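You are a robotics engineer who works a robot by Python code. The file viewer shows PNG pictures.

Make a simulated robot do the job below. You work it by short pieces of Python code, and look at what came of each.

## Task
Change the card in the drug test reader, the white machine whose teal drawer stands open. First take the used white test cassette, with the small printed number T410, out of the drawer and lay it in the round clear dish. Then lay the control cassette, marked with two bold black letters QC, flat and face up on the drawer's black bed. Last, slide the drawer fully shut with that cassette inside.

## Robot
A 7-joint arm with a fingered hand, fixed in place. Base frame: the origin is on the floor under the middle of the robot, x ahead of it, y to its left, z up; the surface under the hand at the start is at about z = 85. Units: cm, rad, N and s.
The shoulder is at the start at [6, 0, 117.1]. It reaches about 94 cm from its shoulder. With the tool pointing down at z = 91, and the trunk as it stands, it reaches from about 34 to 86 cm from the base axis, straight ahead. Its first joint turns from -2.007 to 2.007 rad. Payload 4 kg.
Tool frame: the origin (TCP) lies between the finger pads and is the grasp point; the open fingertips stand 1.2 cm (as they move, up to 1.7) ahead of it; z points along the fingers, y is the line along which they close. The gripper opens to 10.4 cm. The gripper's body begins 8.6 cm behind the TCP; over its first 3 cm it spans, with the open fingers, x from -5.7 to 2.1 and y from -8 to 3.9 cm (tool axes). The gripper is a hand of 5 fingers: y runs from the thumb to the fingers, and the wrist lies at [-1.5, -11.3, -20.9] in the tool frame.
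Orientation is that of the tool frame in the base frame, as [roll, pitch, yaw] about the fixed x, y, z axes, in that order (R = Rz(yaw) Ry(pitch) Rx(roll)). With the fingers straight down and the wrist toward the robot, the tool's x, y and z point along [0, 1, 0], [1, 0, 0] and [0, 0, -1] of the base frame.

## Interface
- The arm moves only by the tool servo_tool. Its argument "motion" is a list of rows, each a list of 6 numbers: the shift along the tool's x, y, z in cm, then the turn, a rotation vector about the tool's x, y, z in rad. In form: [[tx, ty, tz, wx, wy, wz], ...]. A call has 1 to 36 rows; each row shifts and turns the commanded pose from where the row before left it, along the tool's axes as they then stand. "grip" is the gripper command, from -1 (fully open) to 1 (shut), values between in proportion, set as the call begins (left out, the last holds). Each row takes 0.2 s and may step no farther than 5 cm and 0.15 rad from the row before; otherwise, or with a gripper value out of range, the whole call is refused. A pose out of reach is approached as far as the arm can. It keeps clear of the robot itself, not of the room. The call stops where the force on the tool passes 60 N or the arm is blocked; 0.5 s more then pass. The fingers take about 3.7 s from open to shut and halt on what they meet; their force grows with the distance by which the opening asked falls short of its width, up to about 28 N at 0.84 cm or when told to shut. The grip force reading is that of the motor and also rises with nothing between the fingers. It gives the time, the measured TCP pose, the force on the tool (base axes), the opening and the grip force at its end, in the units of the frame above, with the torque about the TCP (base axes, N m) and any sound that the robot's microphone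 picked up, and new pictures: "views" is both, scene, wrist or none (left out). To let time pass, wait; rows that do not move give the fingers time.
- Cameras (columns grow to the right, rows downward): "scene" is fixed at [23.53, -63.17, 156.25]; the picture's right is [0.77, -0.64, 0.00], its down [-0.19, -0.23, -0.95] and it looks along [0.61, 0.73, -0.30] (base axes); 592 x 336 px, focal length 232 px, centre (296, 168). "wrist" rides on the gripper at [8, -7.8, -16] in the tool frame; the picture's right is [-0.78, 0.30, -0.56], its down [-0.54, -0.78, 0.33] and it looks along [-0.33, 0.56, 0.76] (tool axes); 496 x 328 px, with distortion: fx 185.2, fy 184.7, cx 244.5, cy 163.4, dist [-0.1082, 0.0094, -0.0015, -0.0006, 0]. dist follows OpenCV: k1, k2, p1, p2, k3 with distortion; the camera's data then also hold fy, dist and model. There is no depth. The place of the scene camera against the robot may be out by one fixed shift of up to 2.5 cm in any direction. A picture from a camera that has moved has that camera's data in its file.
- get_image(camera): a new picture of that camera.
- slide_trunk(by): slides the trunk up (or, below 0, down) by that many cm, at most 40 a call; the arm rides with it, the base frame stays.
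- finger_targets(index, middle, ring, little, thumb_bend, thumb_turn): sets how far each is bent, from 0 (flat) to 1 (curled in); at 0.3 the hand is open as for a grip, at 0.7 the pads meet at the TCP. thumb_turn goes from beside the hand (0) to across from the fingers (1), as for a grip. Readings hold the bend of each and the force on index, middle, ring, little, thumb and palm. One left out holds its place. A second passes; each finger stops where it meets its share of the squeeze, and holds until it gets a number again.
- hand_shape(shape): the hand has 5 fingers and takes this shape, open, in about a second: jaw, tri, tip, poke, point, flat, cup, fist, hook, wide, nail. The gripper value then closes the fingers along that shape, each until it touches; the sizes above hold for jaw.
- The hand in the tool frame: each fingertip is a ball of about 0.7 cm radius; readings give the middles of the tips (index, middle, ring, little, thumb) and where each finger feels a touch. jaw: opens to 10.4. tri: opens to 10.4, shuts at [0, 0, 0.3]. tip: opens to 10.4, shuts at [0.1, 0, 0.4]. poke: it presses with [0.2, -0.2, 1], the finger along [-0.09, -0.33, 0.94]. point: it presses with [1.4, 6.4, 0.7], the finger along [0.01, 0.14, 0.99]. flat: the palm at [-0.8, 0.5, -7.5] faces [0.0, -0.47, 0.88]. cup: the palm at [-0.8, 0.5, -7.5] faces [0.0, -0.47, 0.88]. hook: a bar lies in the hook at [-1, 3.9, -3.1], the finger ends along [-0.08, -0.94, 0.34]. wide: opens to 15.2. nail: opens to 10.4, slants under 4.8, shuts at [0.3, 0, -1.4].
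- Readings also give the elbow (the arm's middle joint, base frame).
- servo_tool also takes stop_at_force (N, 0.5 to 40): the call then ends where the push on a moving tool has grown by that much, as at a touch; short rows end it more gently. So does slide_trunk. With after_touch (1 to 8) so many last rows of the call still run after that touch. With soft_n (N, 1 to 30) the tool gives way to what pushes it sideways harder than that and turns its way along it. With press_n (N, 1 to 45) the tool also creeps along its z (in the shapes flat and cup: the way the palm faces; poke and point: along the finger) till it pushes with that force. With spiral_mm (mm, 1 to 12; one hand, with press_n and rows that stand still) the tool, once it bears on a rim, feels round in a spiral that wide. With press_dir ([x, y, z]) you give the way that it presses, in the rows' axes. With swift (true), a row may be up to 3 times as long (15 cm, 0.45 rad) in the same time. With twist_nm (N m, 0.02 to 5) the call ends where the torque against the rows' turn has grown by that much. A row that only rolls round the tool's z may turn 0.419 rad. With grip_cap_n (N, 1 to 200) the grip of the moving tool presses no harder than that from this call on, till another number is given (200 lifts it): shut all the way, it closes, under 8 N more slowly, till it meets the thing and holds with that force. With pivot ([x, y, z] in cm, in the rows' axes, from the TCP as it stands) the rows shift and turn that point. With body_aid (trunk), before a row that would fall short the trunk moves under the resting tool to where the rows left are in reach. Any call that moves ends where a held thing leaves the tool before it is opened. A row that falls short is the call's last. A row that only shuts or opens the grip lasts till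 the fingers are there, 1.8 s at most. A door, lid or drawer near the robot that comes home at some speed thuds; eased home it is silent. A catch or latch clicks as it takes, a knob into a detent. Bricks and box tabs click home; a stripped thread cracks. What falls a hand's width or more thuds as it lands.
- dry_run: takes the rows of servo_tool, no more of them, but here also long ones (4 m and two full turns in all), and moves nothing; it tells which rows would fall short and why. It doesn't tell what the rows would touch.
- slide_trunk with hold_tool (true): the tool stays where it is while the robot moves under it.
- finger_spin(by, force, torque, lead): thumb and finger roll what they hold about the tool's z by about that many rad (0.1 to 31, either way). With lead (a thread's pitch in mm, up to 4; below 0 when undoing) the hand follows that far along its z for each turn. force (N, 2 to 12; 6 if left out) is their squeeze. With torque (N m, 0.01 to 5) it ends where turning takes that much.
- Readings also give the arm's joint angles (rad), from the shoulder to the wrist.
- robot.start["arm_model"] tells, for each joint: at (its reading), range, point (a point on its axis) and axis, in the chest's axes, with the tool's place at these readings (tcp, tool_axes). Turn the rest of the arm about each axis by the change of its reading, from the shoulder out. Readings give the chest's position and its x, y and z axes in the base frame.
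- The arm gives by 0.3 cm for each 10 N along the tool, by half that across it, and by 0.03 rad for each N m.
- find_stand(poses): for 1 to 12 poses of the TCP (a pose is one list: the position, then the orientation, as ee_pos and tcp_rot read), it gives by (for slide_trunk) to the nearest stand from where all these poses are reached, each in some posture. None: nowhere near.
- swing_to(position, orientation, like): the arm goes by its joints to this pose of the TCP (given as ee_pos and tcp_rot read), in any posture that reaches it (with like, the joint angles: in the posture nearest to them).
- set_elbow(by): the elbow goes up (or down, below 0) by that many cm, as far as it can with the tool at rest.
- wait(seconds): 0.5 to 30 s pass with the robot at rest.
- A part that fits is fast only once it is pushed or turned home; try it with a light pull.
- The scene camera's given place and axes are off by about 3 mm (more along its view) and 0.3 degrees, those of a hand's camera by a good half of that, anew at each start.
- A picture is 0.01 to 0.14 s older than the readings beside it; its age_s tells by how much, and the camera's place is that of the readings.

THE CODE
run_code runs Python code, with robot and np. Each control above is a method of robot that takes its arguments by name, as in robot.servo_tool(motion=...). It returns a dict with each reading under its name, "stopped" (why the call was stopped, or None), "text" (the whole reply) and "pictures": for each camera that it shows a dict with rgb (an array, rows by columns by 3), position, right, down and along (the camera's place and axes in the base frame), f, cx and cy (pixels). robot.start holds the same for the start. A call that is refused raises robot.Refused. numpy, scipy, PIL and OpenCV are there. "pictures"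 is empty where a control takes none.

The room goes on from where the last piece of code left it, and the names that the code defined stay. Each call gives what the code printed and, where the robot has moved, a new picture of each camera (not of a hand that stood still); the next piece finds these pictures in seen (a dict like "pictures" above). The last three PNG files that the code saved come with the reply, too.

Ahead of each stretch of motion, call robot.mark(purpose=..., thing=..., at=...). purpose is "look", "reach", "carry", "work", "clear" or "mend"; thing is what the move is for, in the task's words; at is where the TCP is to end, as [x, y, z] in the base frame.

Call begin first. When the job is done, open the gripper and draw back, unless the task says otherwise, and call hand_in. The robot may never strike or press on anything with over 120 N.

Request:
begin()

```text
The code runs in /workdir/runs/start0.
clock: 0.0
ee_pos: [30.67, 36.09, 112.79]
tcp_rot: [-3.14, 0.001, 1.571]
wrist_force: [-0.6, -0.1, 0.0]
wrist_torque: [-0.01, -0.02, 0.03]
gripper_width: 10.37
finger_force: 0.2
shape: jaw
bend: [0.3, 0.3, 0.3, 0.3, 0.3, 0.97]
finger forces: [0.0, 0.1, 0.0, 0.0, 0.0, 0.0]
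fingertips: [[0.58, 5.76, 0.29], [-1.09, 5.9, 0.5], [-2.77, 5.89, 0.03], [-4.35, 5.73, -1.89], [0.02, -5.82, 0.23]]
joint angles: [-1.309, 0.194, -0.12, 1.908, -0.742, 0.923, 1.621]
elbow: [8.01, 6.53, 151.53]
trunk travel left (down, up): [-75.1, 23.9]
chest position: [-0.05, 0.11, 117.18]
chest axes: [[1.0, 0.0002, -0.0004], [-0.0002, 1.0, -0.0016], [0.0004, 0.0016, 1.0]]
at 0 s; pictures: scene, wrist
```

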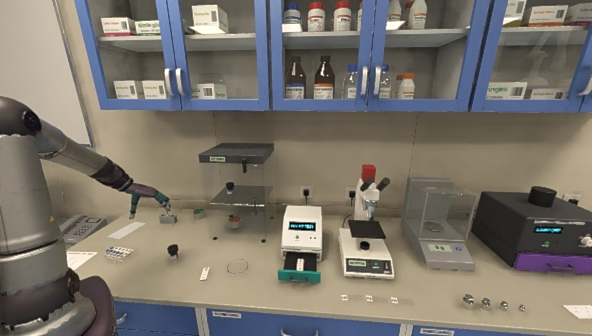

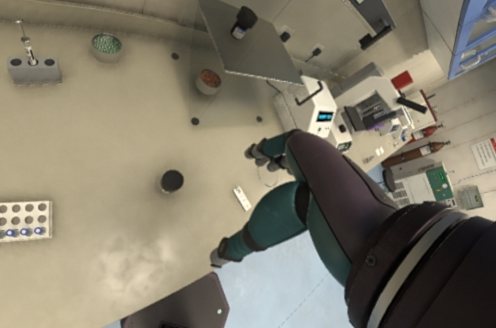

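```python
from PIL import Image
import cv2
S=robot.start
print({k:v for k,v in S.items() if k not in('pictures','text')})
for c,p in S['pictures'].items():
    print(c,{k:v for k,v in p.items() if k!='rgb'})
def crop(p,box,s,name):
    im=Image.fromarray(np.asarray(p['rgb']).astype('uint8')).crop(box)
    im.resize((im.width*s,im.height*s),Image.BICUBIC).save(name)
crop(S['pictures']['scene'],(170,190,430,320),5,'a.png')
crop(S['pictures']['wrist'],(190,60,400,230),5,'b.png')
crop(S['pictures']['scene'],(0,0,592,336),2,'c.png')
```

```text
{'stopped': None, 'clock': 0.0, 'ee_pos': [30.67, 36.09, 112.79], 'tcp_rot': [-3.14, 0.001, 1.571], 'wrist_force': [-0.6, -0.1, 0.0], 'wrist_torque': [-0.01, -0.02, 0.03], 'gripper_width': 10.37, 'finger_force': 0.2, 'shape': 'jaw', 'bend': [0.3, 0.3, 0.3, 0.3, 0.3, 0.97], 'finger forces': [0.0, 0.1, 0.0, 0.0, 0.0, 0.0], 'fingertips': [[0.58, 5.76, 0.29], [-1.09, 5.9, 0.5], [-2.77, 5.89, 0.03], [-4.35, 5.73, -1.89], [0.02, -5.82, 0.23]], 'joint angles': [-1.309, 0.194, -0.12, 1.908, -0.742, 0.923, 1.621], 'elbow': [8.01, 6.53, 151.53], 'trunk travel left (down, up)': [-75.1, 23.9], 'chest position': [-0.05, 0.11, 117.18], 'chest axes': [[1.0, 0.0002, -0.0004], [-0.0002, 1.0, -0.0016], [0.0004, 0.0016, 1.0]], 'arm_model': {'at': [-1.30987, 0.19391, -0.12025, 1.90782, -0.74246, 0.92398, 1.62071], 'range': [[-1.95477, 1.95477], [-0.31416, 2.70526], [-2.56563, 2.56563], [0.03491, 2.6529], [-2.86234, 2.86234], [-2.00713, 2.00713], [-3.00197, 3.00197]], 'point': [[5.96, -0.17, -9.99], [5.95, -0.19, 0.01], [6.47, 1.75, 10.32], [7.68, 6.28, 34.37], [11.38, 15.22, 28.73], [19.24, 34.21, 16.74], [23.45, 34.23, 11.15]], 'axis': [[0.0004, 0.0016, -1.0], [-0.9661, 0.258, 0.0], [0.0493, 0.1846, 0.9816], [-0.9288, 0.37, -0.0229], [0.3304, 0.7982, -0.5037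], [-0.7979, -0.0488, -0.6008], [0.6015, 0.0019, -0.7989]], 'slides': [False, False, False, False, False, False, False], 'tcp': [30.58, 35.76, -4.19], 'tool_axes': [[-0.0003, 1.0, 0.0022], [1.0, 0.0003, -0.0005], [-0.0005, 0.0022, -1.0]]}}
scene {'position': array([ 23.53, -63.17, 156.25]), 'right': array([ 0.7674, -0.6412,  0.    ]), 'down': array([-0.1906, -0.2281, -0.9548]), 'along': array([ 0.6122,  0.7327, -0.2972]), 'f': 231.5, 'cx': 296.0, 'cy': 168.0, 'age_s': 0.118}
wrist {'position': array([ 22.86,  44.14, 128.82]), 'right': array([ 0.297 , -0.7756,  0.557 ]), 'down': array([-0.7774, -0.5352, -0.3307]), 'along': array([ 0.5545, -0.3348, -0.7618]), 'f': 185.2, 'cx': 244.5, 'cy': 163.4, 'fy': 184.7, 'dist': array([-0.1082,  0.0094, -0.0015, -0.0006,  0.    ]), 'model': 'radial', 'age_s': 0.036}
at 0 s; pictures: a.png, b.png, c.png
```

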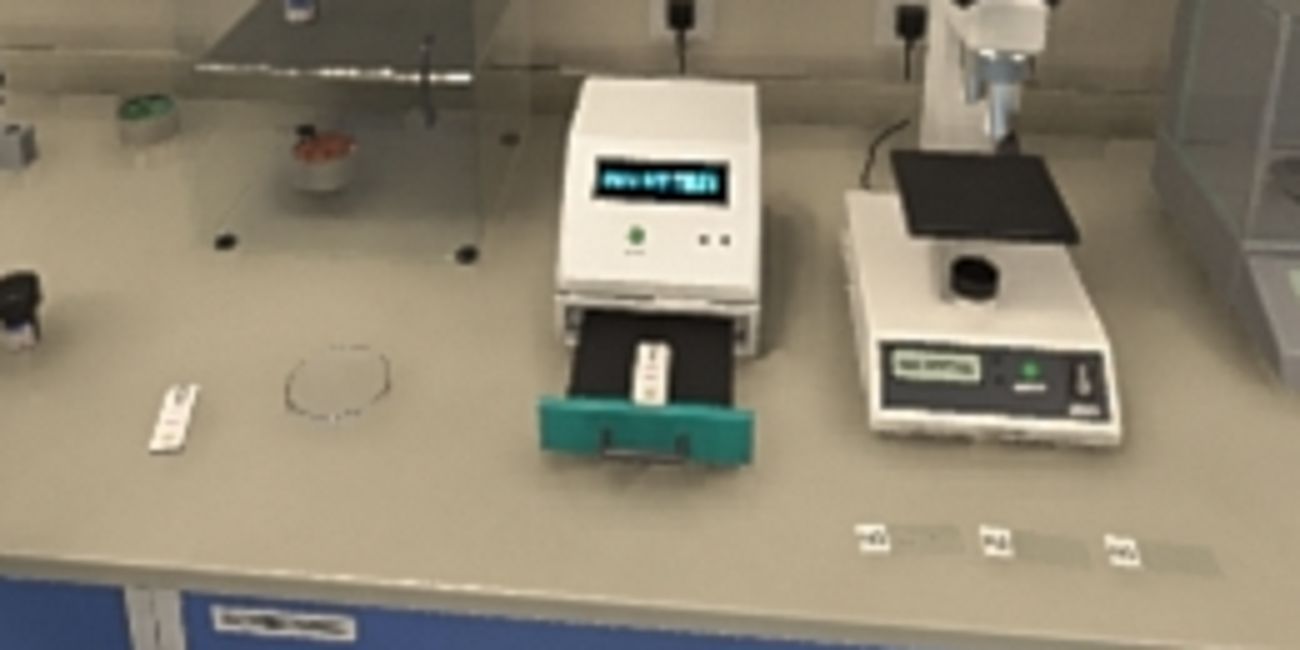

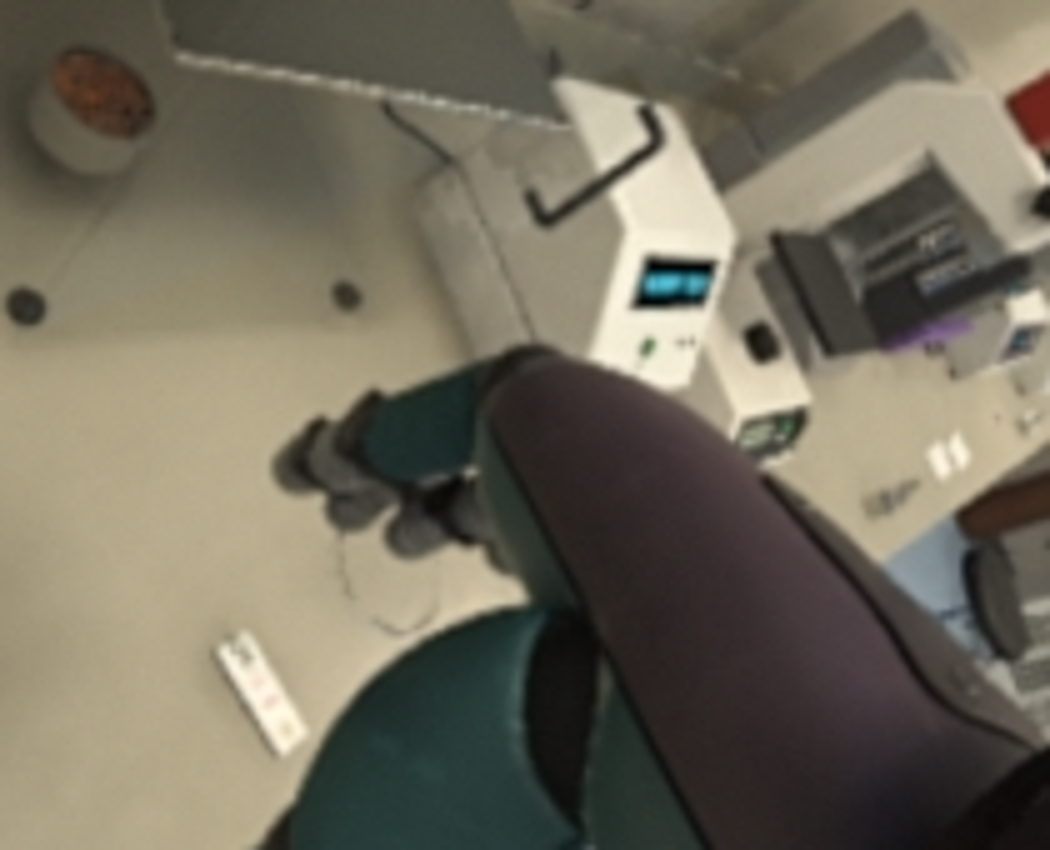

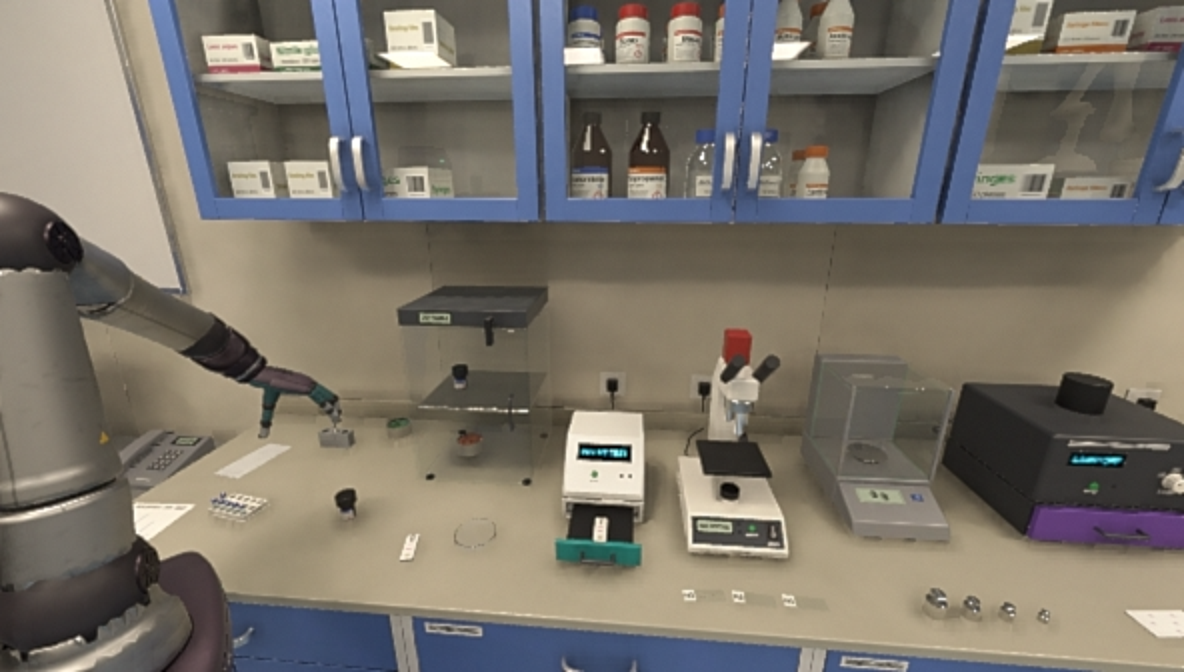

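```python
from scipy.spatial.transform import Rotation as Rot
def ray(p,u,v):
    if 'dist' in p:
        K=np.array([[p['f'],0,p['cx']],[0,p['fy'],p['cy']],[0,0,1]])
        x,y=cv2.undistortPointsIter(np.array([[[u,v]]],float),K,np.array(p['dist']),None,None,(3,100,1e-9))[0,0]
    else:
        x=(u-p['cx'])/p['f'];y=(v-p['cy'])/p['f']
    d=np.array(p['along'])+x*np.array(p['right'])+y*np.array(p['down'])
    return np.array(p['position'],float),d/np.linalg.norm(d)
def onz(p,u,v,z):
    o,d=ray(p,u,v);return o+d*(z-o[2])/d[2]
def tri(obs):
    A=np.zeros((3,3));b=np.zeros(3);rs=[]
    for p,u,v in obs:
        o,d=ray(p,u,v);M=np.eye(3)-np.outer(d,d);A+=M;b+=M@o;rs.append((o,M))
    x=np.linalg.solve(A,b)
    return x.round(2),[round(float(np.linalg.norm(M@(x-o))),2) for o,M in rs]
def proj(p,X):
    X=np.atleast_2d(X)-p['position']
    c=np.stack([X@p['right'],X@p['down'],X@p['along']],1)
    if 'dist' in p:
        K=np.array([[p['f'],0,p['cx']],[0,p['fy'],p['cy']],[0,0,1]])
        return cv2.projectPoints(c,np.zeros(3),np.zeros(3),K,np.array(p['dist']))[0][:,0]
    return np.stack([p['cx']+p['f']*c[:,0]/c[:,2],p['cy']+p['f']*c[:,1]/c[:,2]],1)
s0=S['pictures']['scene'];w0=S['pictures']['wrist']
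A=lambda x,y:(170+x/5-.5,190+y/5-.5)
B=lambda x,y:(190+x/5-.5,60+y/5-.5)
print('QC',tri([(s0,*A(174,418)),(w0,*B(262,693))]), onz(s0,*A(174,418),85.4), onz(w0,*B(262,693),85.4))
print('foot1',tri([(s0,*A(226,241)),(w0,*B(26,306))]))
print('foot2',tri([(s0,*A(466,255)),(w0,*B(346,296))]))
print('green btn',tri([(s0,*A(637,236)),(w0,*B(648,348))]))
print('disp',tri([(s0,*A(662,181)),(w0,*B(676,284))]))
print('top back left',tri([(s0,*A(586,77)),(w0,*B(555,80))]))
print('dish',onz(s0,*A(338,382),86))
for n,pt in dict(cas=(652,372),tl=(540,400),tr=(752,408),bl=(541,452),br=(752,464)).items():
    print(n,[onz(s0,*A(*pt),z).round(1) for z in (86,88,90,92)])
print('edge',onz(s0,*A(0,555),85),onz(s0,*A(1100,625),85))
ims=[robot.get_image(camera='scene') for i in range(8)]
print(ims[0].keys())
```

```text
QC (array([44.44, 21.99, 85.54]), [0.53, 0.53]) [45.02637656 22.46288828 85.4       ] [43.92003224 21.96706315 85.4       ]
foot1 (array([57.65, 44.3 , 85.24]), [0.49, 0.49])
foot2 (array([75.69, 26.08, 85.31]), [0.37, 0.37])
green btn (array([81.1 ,  5.26, 95.98]), [0.32, 0.32])
disp (array([85.16,  6.53, 99.34]), [0.36, 0.36])
top back left (array([ 89.83,  23.86, 101.67]), [0.41, 0.41])
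dish [57.23782436 16.94109502 86.        ]
cas [array([78.9,  0.5, 86. ]), array([77.3, -1.4, 88. ]), array([75.8, -3.2, 90. ]), array([74.2, -5. , 92. ])]
tl [array([69.4,  3.9, 86. ]), array([68.1,  2. , 88. ]), array([66.8,  0.1, 90. ]), array([65.5, -1.8, 92. ])]
tr [array([82.5, -8.2, 86. ]), array([80.8, -9.8, 88. ]), array([ 79.2, -11.4,  90. ]), array([ 77.5, -12.9,  92. ])]
bl [array([66.1, -0.8, 86. ]), array([64.9, -2.6, 88. ]), array([63.6, -4.4, 90. ]), array([62.4, -6.2, 92. ])]
br [array([ 78.1, -12.5,  86. ]), array([ 76.6, -14. ,  88. ]), array([ 75. , -15.4,  90. ]), array([ 73.5, -16.9,  92. ])]
edge [30.60481089 17.27141372 85.        ] [ 86.88380786 -37.13541116  85.        ]
dict_keys(['stopped', 'text', 'taken', 'pictures'])
at 0 s; pictures: none, as the robot has not moved
```

```python
def avg(cam,n=8):
    ps=[robot.get_image(camera=cam)['pictures'][cam] for i in range(n)]
    p=dict(ps[-1]);p['rgb']=np.mean([np.asarray(q['rgb'],float) for q in ps],0);return p
s1=avg('scene',12);w1=avg('wrist',8)
crop(s1,(265,235,335,295),16,'a.png')
crop(s1,(190,250,260,290),16,'b.png')
crop(w1,(220,160,290,220),16,'c.png')
```

```text
at 0 s; pictures: a.png, b.png, c.png
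```

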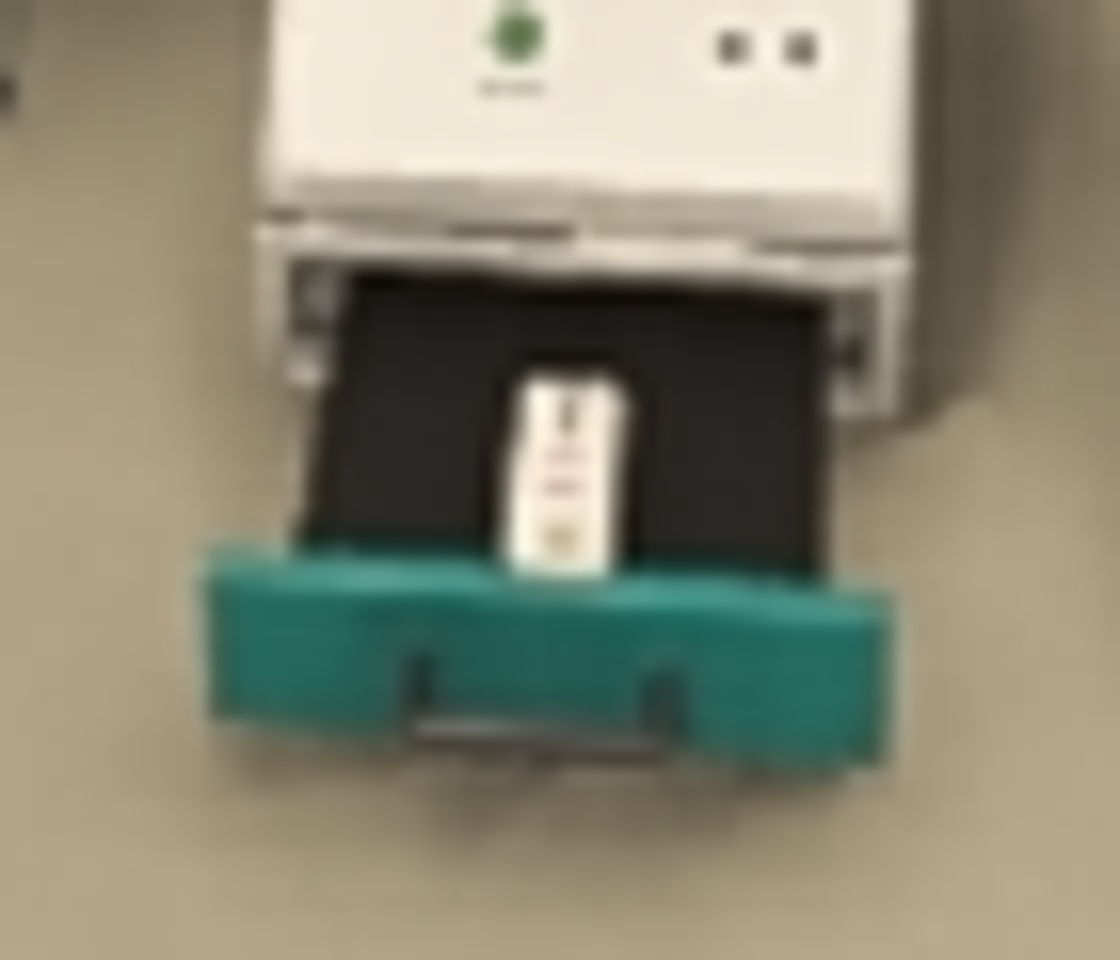

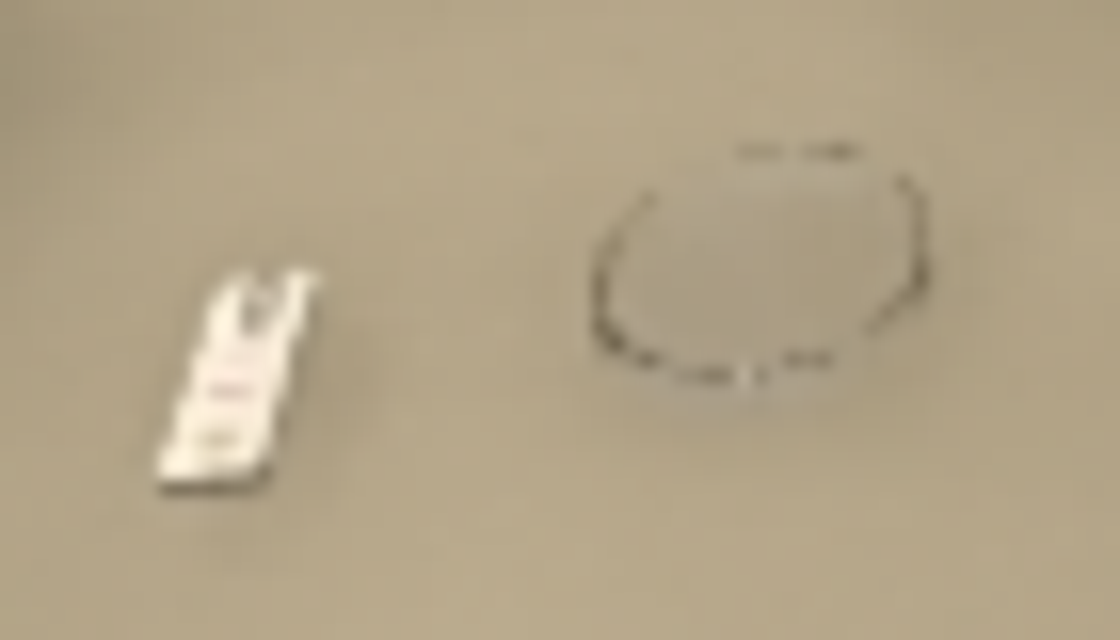

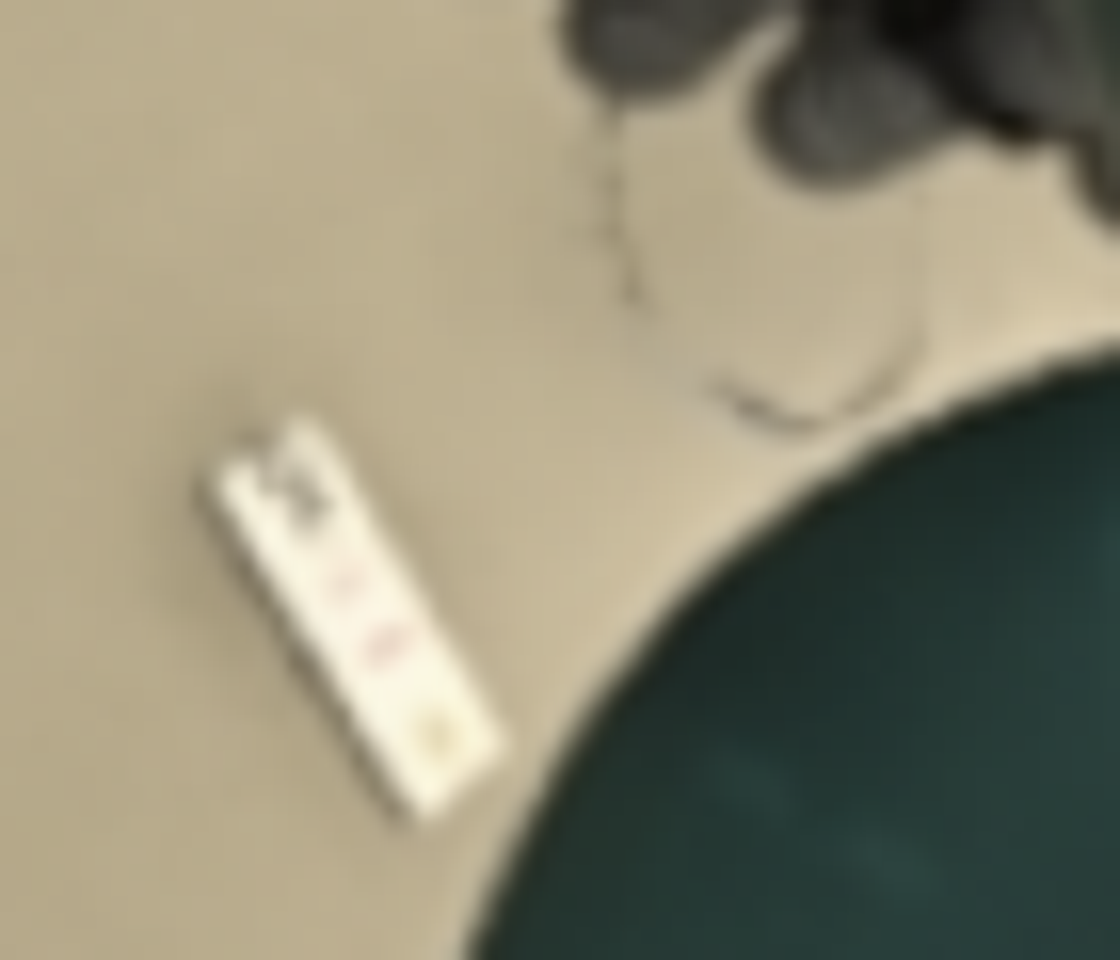

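```python
last=dict(S)
def Rof(r): return Rot.from_euler('xyz',r['tcp_rot'])
def Rdown(deg):
    a=np.radians(deg);x=np.array([np.cos(a),np.sin(a),0]);z=np.array([0,0,-1.]);return Rot.from_matrix(np.stack([x,np.cross(z,x),z],1))
def rows_from(poses,p0=None,R0=None):
    p=np.array(last['ee_pos'] if p0 is None else p0,float);R=Rof(last) if R0 is None else R0
    rows=[]
    for q,Q in poses:
        rows.append([float(v) for v in list(R.inv().apply(np.array(q)-p))+list((R.inv()*Q).as_rotvec())]);p=np.array(q,float);R=Q
    return rows
def line(q,Q,step=3.0,rstep=0.1,p0=None,R0=None,ease=True):
    p=np.array(last['ee_pos'] if p0 is None else p0,float);R=Rof(last) if R0 is None else R0
    q=np.array(q,float);rv=(R.inv()*Q).as_rotvec()
    n=max(1,int(np.ceil(max(np.linalg.norm(q-p)/step,np.linalg.norm(rv)/rstep))))
    ts=np.arange(1,n+1)/n
    if ease: ts=0.5*ts+0.5*(3*ts**2-2*ts**3)
    return [(p+(q-p)*t,R*Rot.from_rotvec(rv*t)) for t in ts]
def show(r):
    global last
    last=r
    for k in ('stopped','clock','ee_pos','tcp_rot','wrist_force','wrist_torque','gripper_width','finger_force','finger forces','fingertips','bend','joint angles','elbow'):
        print(k,r.get(k))
    ex=[k for k in r if k not in S and k!='pictures']
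    for k in ex: print(k,r[k])
    return r
P=line([52,17,107],Rdown(47))+line([75,-3,99],Rdown(47),p0=[52,17,107],R0=Rdown(47))+line([76,-3,89],Rdown(47),p0=[75,-3,99],R0=Rdown(47))
print(len(P));print(robot.dry_run(motion=rows_from(P))['text'])
P2=[([76,-3,89],Rdown(47)),([57,17,86],Rdown(47)),([44,22,85],Rdown(47))]
print(robot.dry_run(motion=rows_from(P2))['text'])
C=lambda x,y:(220+x/16-.5,160+y/16-.5)
qc=np.array([onz(w1,*C(*pt),85.7) for pt in [(207,475),(305,412),(508,752),(425,825)]]);print(qc, np.linalg.norm(qc-np.roll(qc,1,0),axis=1))
d=(qc[0]+qc[1]-qc[2]-qc[3]);print(np.degrees(np.arctan2(d[1],d[0])))
```

```text
25
every row is in reach
fingertips at the last pose, as now bent (base frame): [[80.7, -6.6, 88.7], [79.6, -7.9, 88.6], [78.4, -9.1, 89.0], [77.2, -10.1, 90.9], [71.7, 0.9, 88.8]]
every row is in reach
fingertips at the last pose, as now bent (base frame): [[48.6, 18.4, 84.7], [47.5, 17.1, 84.6], [46.4, 15.9, 85.0], [45.2, 14.9, 86.9], [39.7, 26.0, 84.8]]
[[44.62272217 25.8039075  85.7       ]
 [46.70278817 24.4810967  85.7       ]
 [43.0065407  18.39203545 85.7       ]
 [41.00147485 19.55400972 85.7       ]] [7.2232025  2.46505639 7.12312518 2.31742816]
59.33036866317932
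at 0 s; pictures: scene, wrist
```

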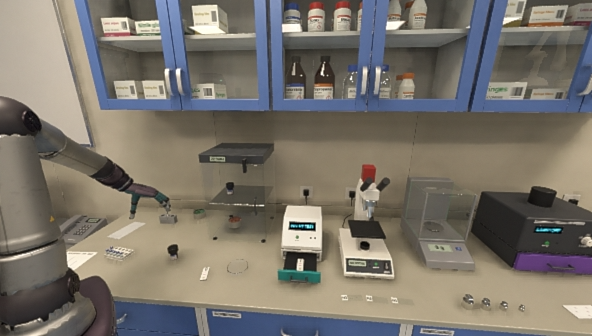

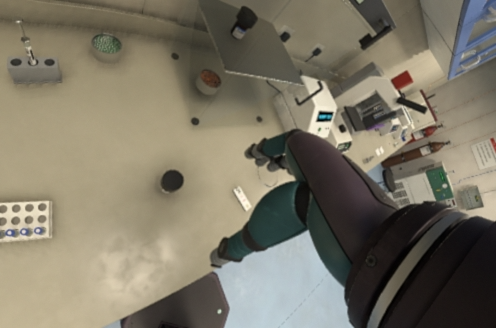

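```python
robot.mark(purpose='reach',thing='used test cassette T410',at=[76,-3,89])
r=robot.hand_shape(shape='nail');last=r
G=lambda w:1-2*w/10.4
r=show(robot.servo_tool(motion=rows_from(line([53,15.5,104],Rdown(47),step=3.2)),grip=G(4.0),views='both'))
w2=avg('wrist',6);s2=avg('scene',6)
crop(w2,(0,0,496,328),3,'a.png')
```

```text
stopped None
clock 4.2
ee_pos [52.95, 15.24, 104.01]
tcp_rot [3.141, 0.0, 0.819]
wrist_force [0.7, 0.1, 0.9]
wrist_torque [0.02, -0.01, -0.02]
gripper_width 4.12
finger_force 0.1
finger forces [0.0, 0.1, 0.0, 0.0, 0.0, 0.0]
fingertips [[0.18, 2.68, -1.38], [-0.89, -0.43, -4.76], [-2.55, -0.77, -5.5], [-3.75, -0.9, -6.21], [0.07, -2.78, -1.48]]
bend [0.64, 0.93, 0.95, 0.96, 0.42, 1.0]
joint angles [-0.834, 0.536, -0.394, 1.777, -0.627, 0.754, 1.707]
elbow [18.02, 13.15, 147.16]
joints allow a turn about the tool's z of [2.269, -4.538]
at 4 s; pictures: scene, wrist, a.png
```

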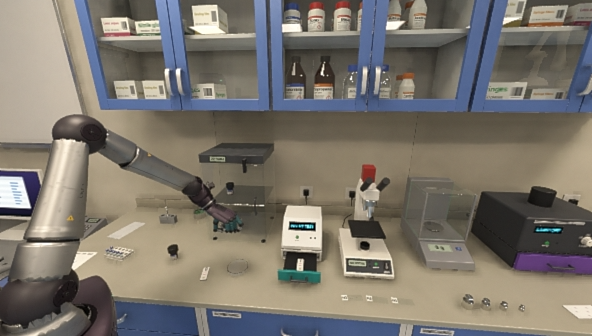

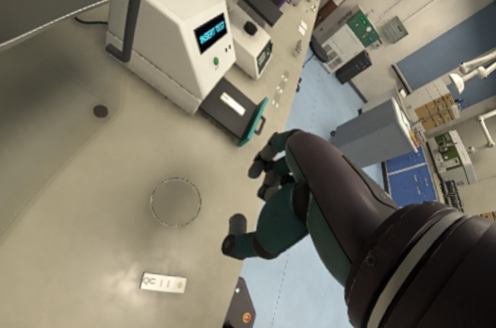

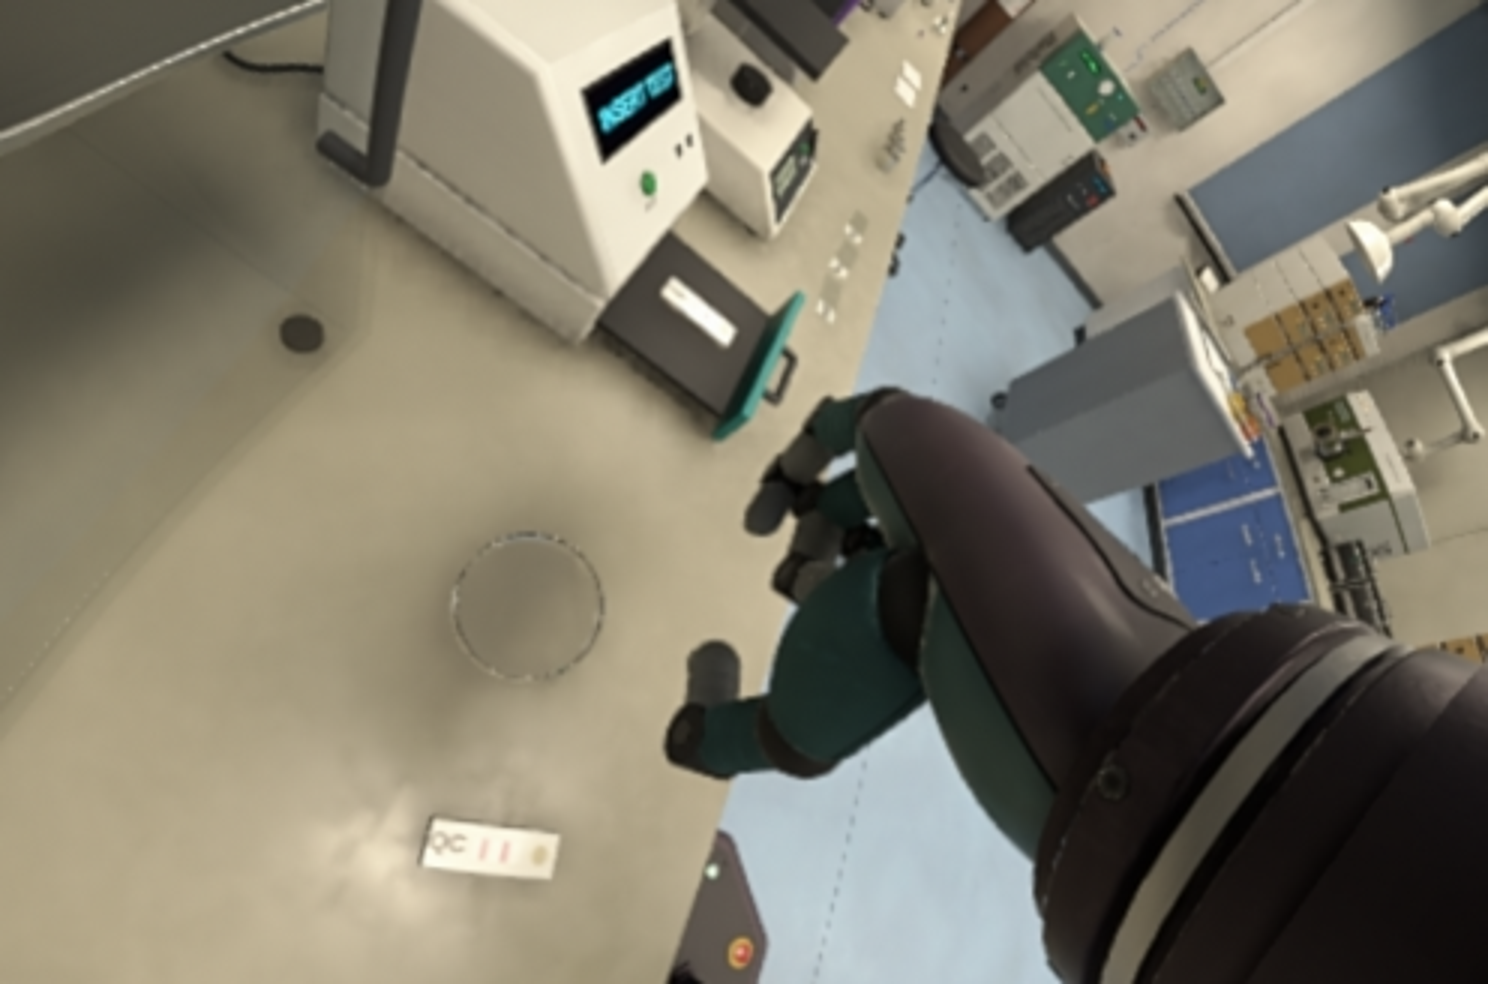

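```python
crop(w2,(180,60,280,155),11,'a.png')
crop(w2,(140,165,215,240),13,'b.png')
crop(w2,(130,260,200,305),14,'c.png')
```

```text
at 4 s; pictures: a.png, b.png, c.png
```

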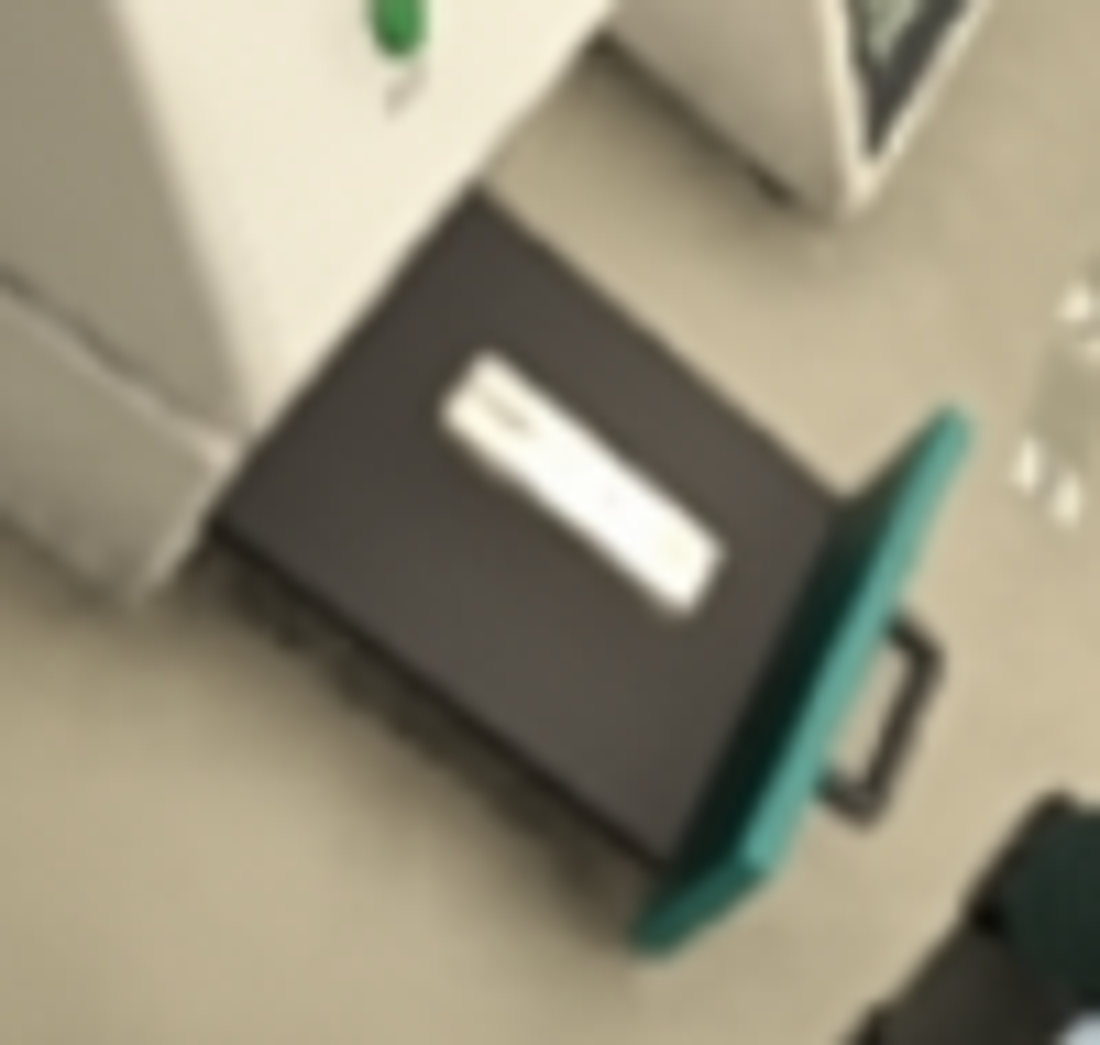

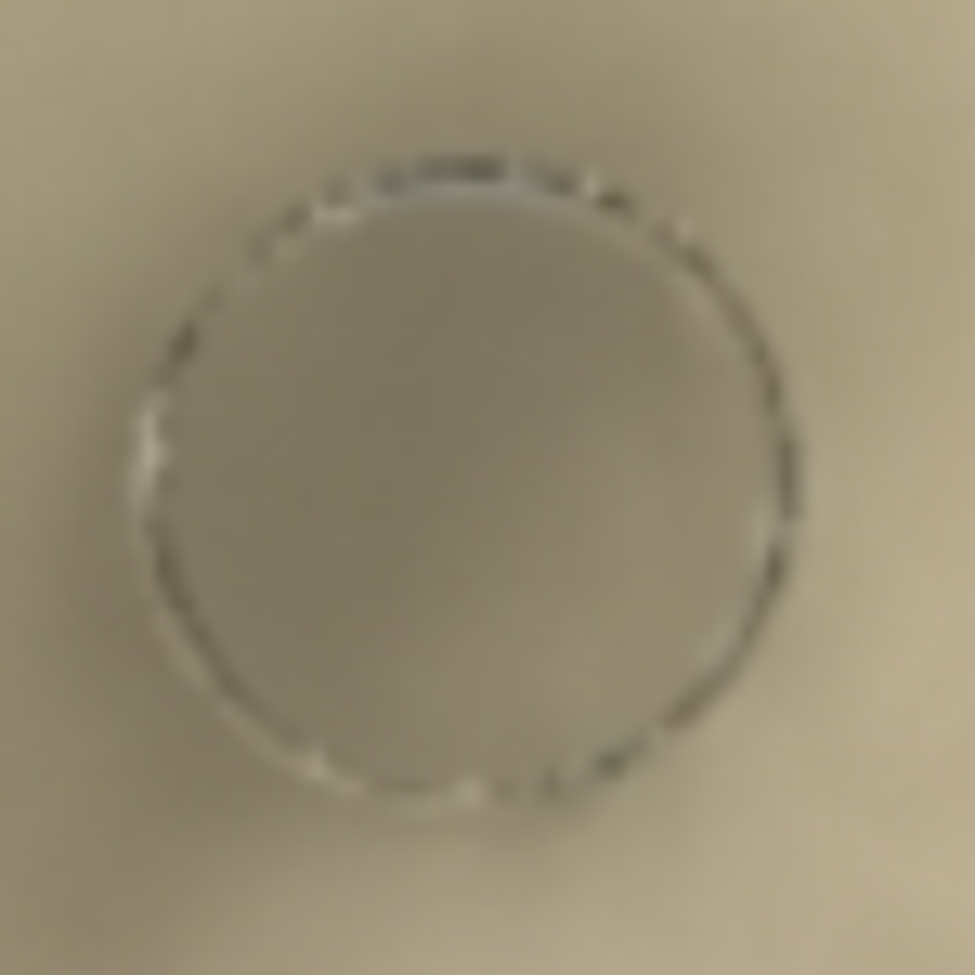

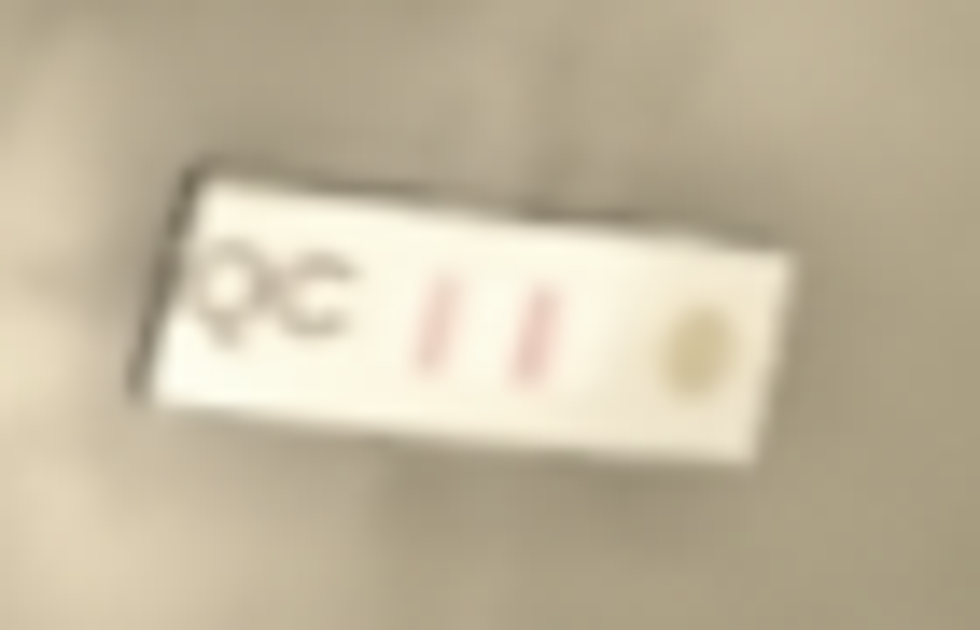

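```python
def M(x0,y0,s): return lambda x,y:(x0+x/s-.5,y0+y/s-.5)
a2=M(180,60,11);b2=M(140,165,13);c2=M(130,260,14);sa=M(265,235,16);f3=M(0,0,3)
q1=[(207,475),(305,412),(508,752),(425,825)];q2=[(148,405),(203,178),(797,254),(752,465)]
for u,v in zip(q1,q2): print(tri([(w1,*C(*u)),(w2,*c2(*v))]))
print('well',tri([(w1,*C(438,735)),(w2,*c2(698,353))]))
print('foot2',tri([(w2,*f3(302,333)),(w0,*B(346,296))]))
print('btn',tri([(w2,*f3(648,184)),(w0,*B(648,348))]))
def rect(p,pts,z):
    q=np.array([onz(p,*pt,z) for pt in pts]);d=q[0]+q[1]-q[2]-q[3]
    print('z',z,'c',q.mean(0).round(2),'sides',np.linalg.norm(q-np.roll(q,1,0),axis=1).round(2),'ang',np.degrees(np.arctan2(d[1],d[0])).round(1));return q
for z in (85.4,85.7): rect(w2,[c2(*v) for v in q2],z)
u2=[(437,410),(487,350),(725,550),(685,612)]
for z in (88,89,90): rect(w2,[a2(*v) for v in u2],z)
print('cas far L',tri([(s1,*sa(520,372)),(w2,*a2(437,410))]),'far R',tri([(s1,*sa(625,376)),(w2,*a2(487,350))]))
print('teal TL',tri([(s1,*sa(205,560)),(w2,*a2(757,868))]),'TR',tri([(s1,*sa(890,605)),(w2,*a2(958,412))]),'BL',tri([(s1,*sa(210,718)),(w2,*a2(655,958))]))
print('handle',tri([(s1,*sa(410,738)),(w2,*a2(865,812))]),tri([(s1,*sa(672,752)),(w2,*a2(930,655))]))
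rim=[(470,168),(612,200),(700,265),(790,460),(778,570),(690,712),(610,767),(470,792),(318,768),(230,688),(165,560),(150,445),(183,345),(300,215)]
def circ(q):
    A_=np.c_[2*q[:,:2],np.ones(len(q))];s=np.linalg.lstsq(A_,(q[:,:2]**2).sum(1),rcond=None)[0];return s[:2].round(2),np.sqrt(s[2]+s[0]**2+s[1]**2).round(2)
rim1=[(610,120),(613,240),(632,295),(745,405),(795,427),(855,408),(905,372)]
for z in (85.5,86,86.5,87):
    print(z,circ(np.array([onz(w2,*b2(*v),z) for v in rim])),circ(np.array([onz(w1,*C(*v),z) for v in rim1])))
```

```text
(array([44.57, 25.65, 85.68]), [0.16, 0.16])
(array([46.62, 24.43, 85.78]), [0.09, 0.09])
(array([43.01, 18.39, 85.7 ]), [0.0, 0.0])
(array([40.98, 19.61, 85.76]), [0.02, 0.02])
well (array([42.53, 19.89, 85.84]), [0.05, 0.05])
foot2 (array([75.3 , 26.02, 85.13]), [0.03, 0.03])
btn (array([80.37,  5.56, 96.04]), [0.0, 0.0])
z 85.4 c [43.68 21.92 85.4 ] sides [6.93 2.39 7.   2.39] ang 59.2
z 85.7 c [43.76 21.96 85.7 ] sides [6.87 2.37 6.94 2.37] ang 59.2
z 88 c [76.14 -2.3  88.  ] sides [7.14 2.67 7.18 2.6 ] ang 44.9
z 89 c [75.41 -1.4  89.  ] sides [6.92 2.58 6.95 2.52] ang 44.9
z 90 c [74.68 -0.5  90.  ] sides [6.69 2.5  6.73 2.44] ang 44.9
cas far L (array([77.79,  1.52, 88.69]), [0.44, 0.44]) far R (array([79.76, -0.49, 88.66]), [0.55, 0.55])
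teal TL (array([65.52, -0.87, 90.92]), [0.51, 0.51]) TR (array([ 77.54, -12.75,  90.88]), [0.37, 0.37]) BL (array([65.37, -1.16, 86.5 ]), [0.46, 0.46])
handle (array([67.48, -6.69, 88.69]), [0.33, 0.33]) (array([ 71.88, -11.04,  88.61]), [0.47, 0.47])
85.5 (array([56.1 , 16.22]), np.float64(4.47)) (array([56.5 , 16.02]), np.float64(4.37))
86 (array([56.05, 16.37]), np.float64(4.41)) (array([56.11, 16.34]), np.float64(4.32))
86.5 (array([56.  , 16.52]), np.float64(4.34)) (array([55.72, 16.67]), np.float64(4.27))
87 (array([55.95, 16.67]), np.float64(4.28)) (array([55.33, 16.99]), np.float64(4.22))
at 4 s; pictures: none, as the robot has not moved
```

```python
def bez(ctrl,Q,step=3.0,rstep=0.1):
    c=np.array([last['ee_pos']]+[list(x) for x in ctrl],float);R=Rof(last);rv=(R.inv()*Q).as_rotvec()
    def ev(t):
        b=c.copy()
        while len(b)>1:b=b[:-1]*(1-t)+b[1:]*t
        return b[0]
    T=np.linspace(0,1,300);X=np.array([ev(t) for t in T]);s=np.r_[0,np.cumsum(np.linalg.norm(np.diff(X,axis=0),axis=1))]
    n=max(1,int(np.ceil(max(s[-1]/step,np.linalg.norm(rv)/rstep))))
    ts=np.arange(1,n+1)/n;ts=0.3*ts+0.7*(3*ts**2-2*ts**3)
    return [(ev(np.interp(t*s[-1],s,T)),R*Rot.from_rotvec(rv*t)) for t in ts]
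r=show(robot.servo_tool(motion=rows_from(bez([[73.5,-2.5,103],[75.4,-1.6,91.5]],Rdown(45),step=2.6)),views='both'))
w3=avg('wrist',6);s3=avg('scene',6)
crop(w3,(130,70,330,270),6,'a.png')
crop(s3,(240,200,350,295),10,'b.png')
```

```text
stopped None
clock 7.3
ee_pos [75.39, -1.36, 91.57]
tcp_rot [-3.14, -0.002, 0.789]
wrist_force [0.6, 0.2, -0.2]
wrist_torque [0.03, 0.01, -0.01]
gripper_width 4.12
finger_force 0.0
finger forces [0.1, 0.0, 0.0, 0.0, 0.0, 0.0]
fingertips [[0.18, 2.68, -1.38], [-0.89, -0.43, -4.76], [-2.55, -0.77, -5.5], [-3.75, -0.9, -6.21], [0.07, -2.78, -1.48]]
bend [0.64, 0.93, 0.95, 0.96, 0.42, 1.0]
joint angles [-0.234, 1.136, -0.288, 1.056, -0.44, 0.606, 1.264]
elbow [36.94, 7.27, 131.88]
joints allow a turn about the tool's z of [0.873, -2.094]
at 7 s; pictures: scene, wrist, a.png, b.png
```

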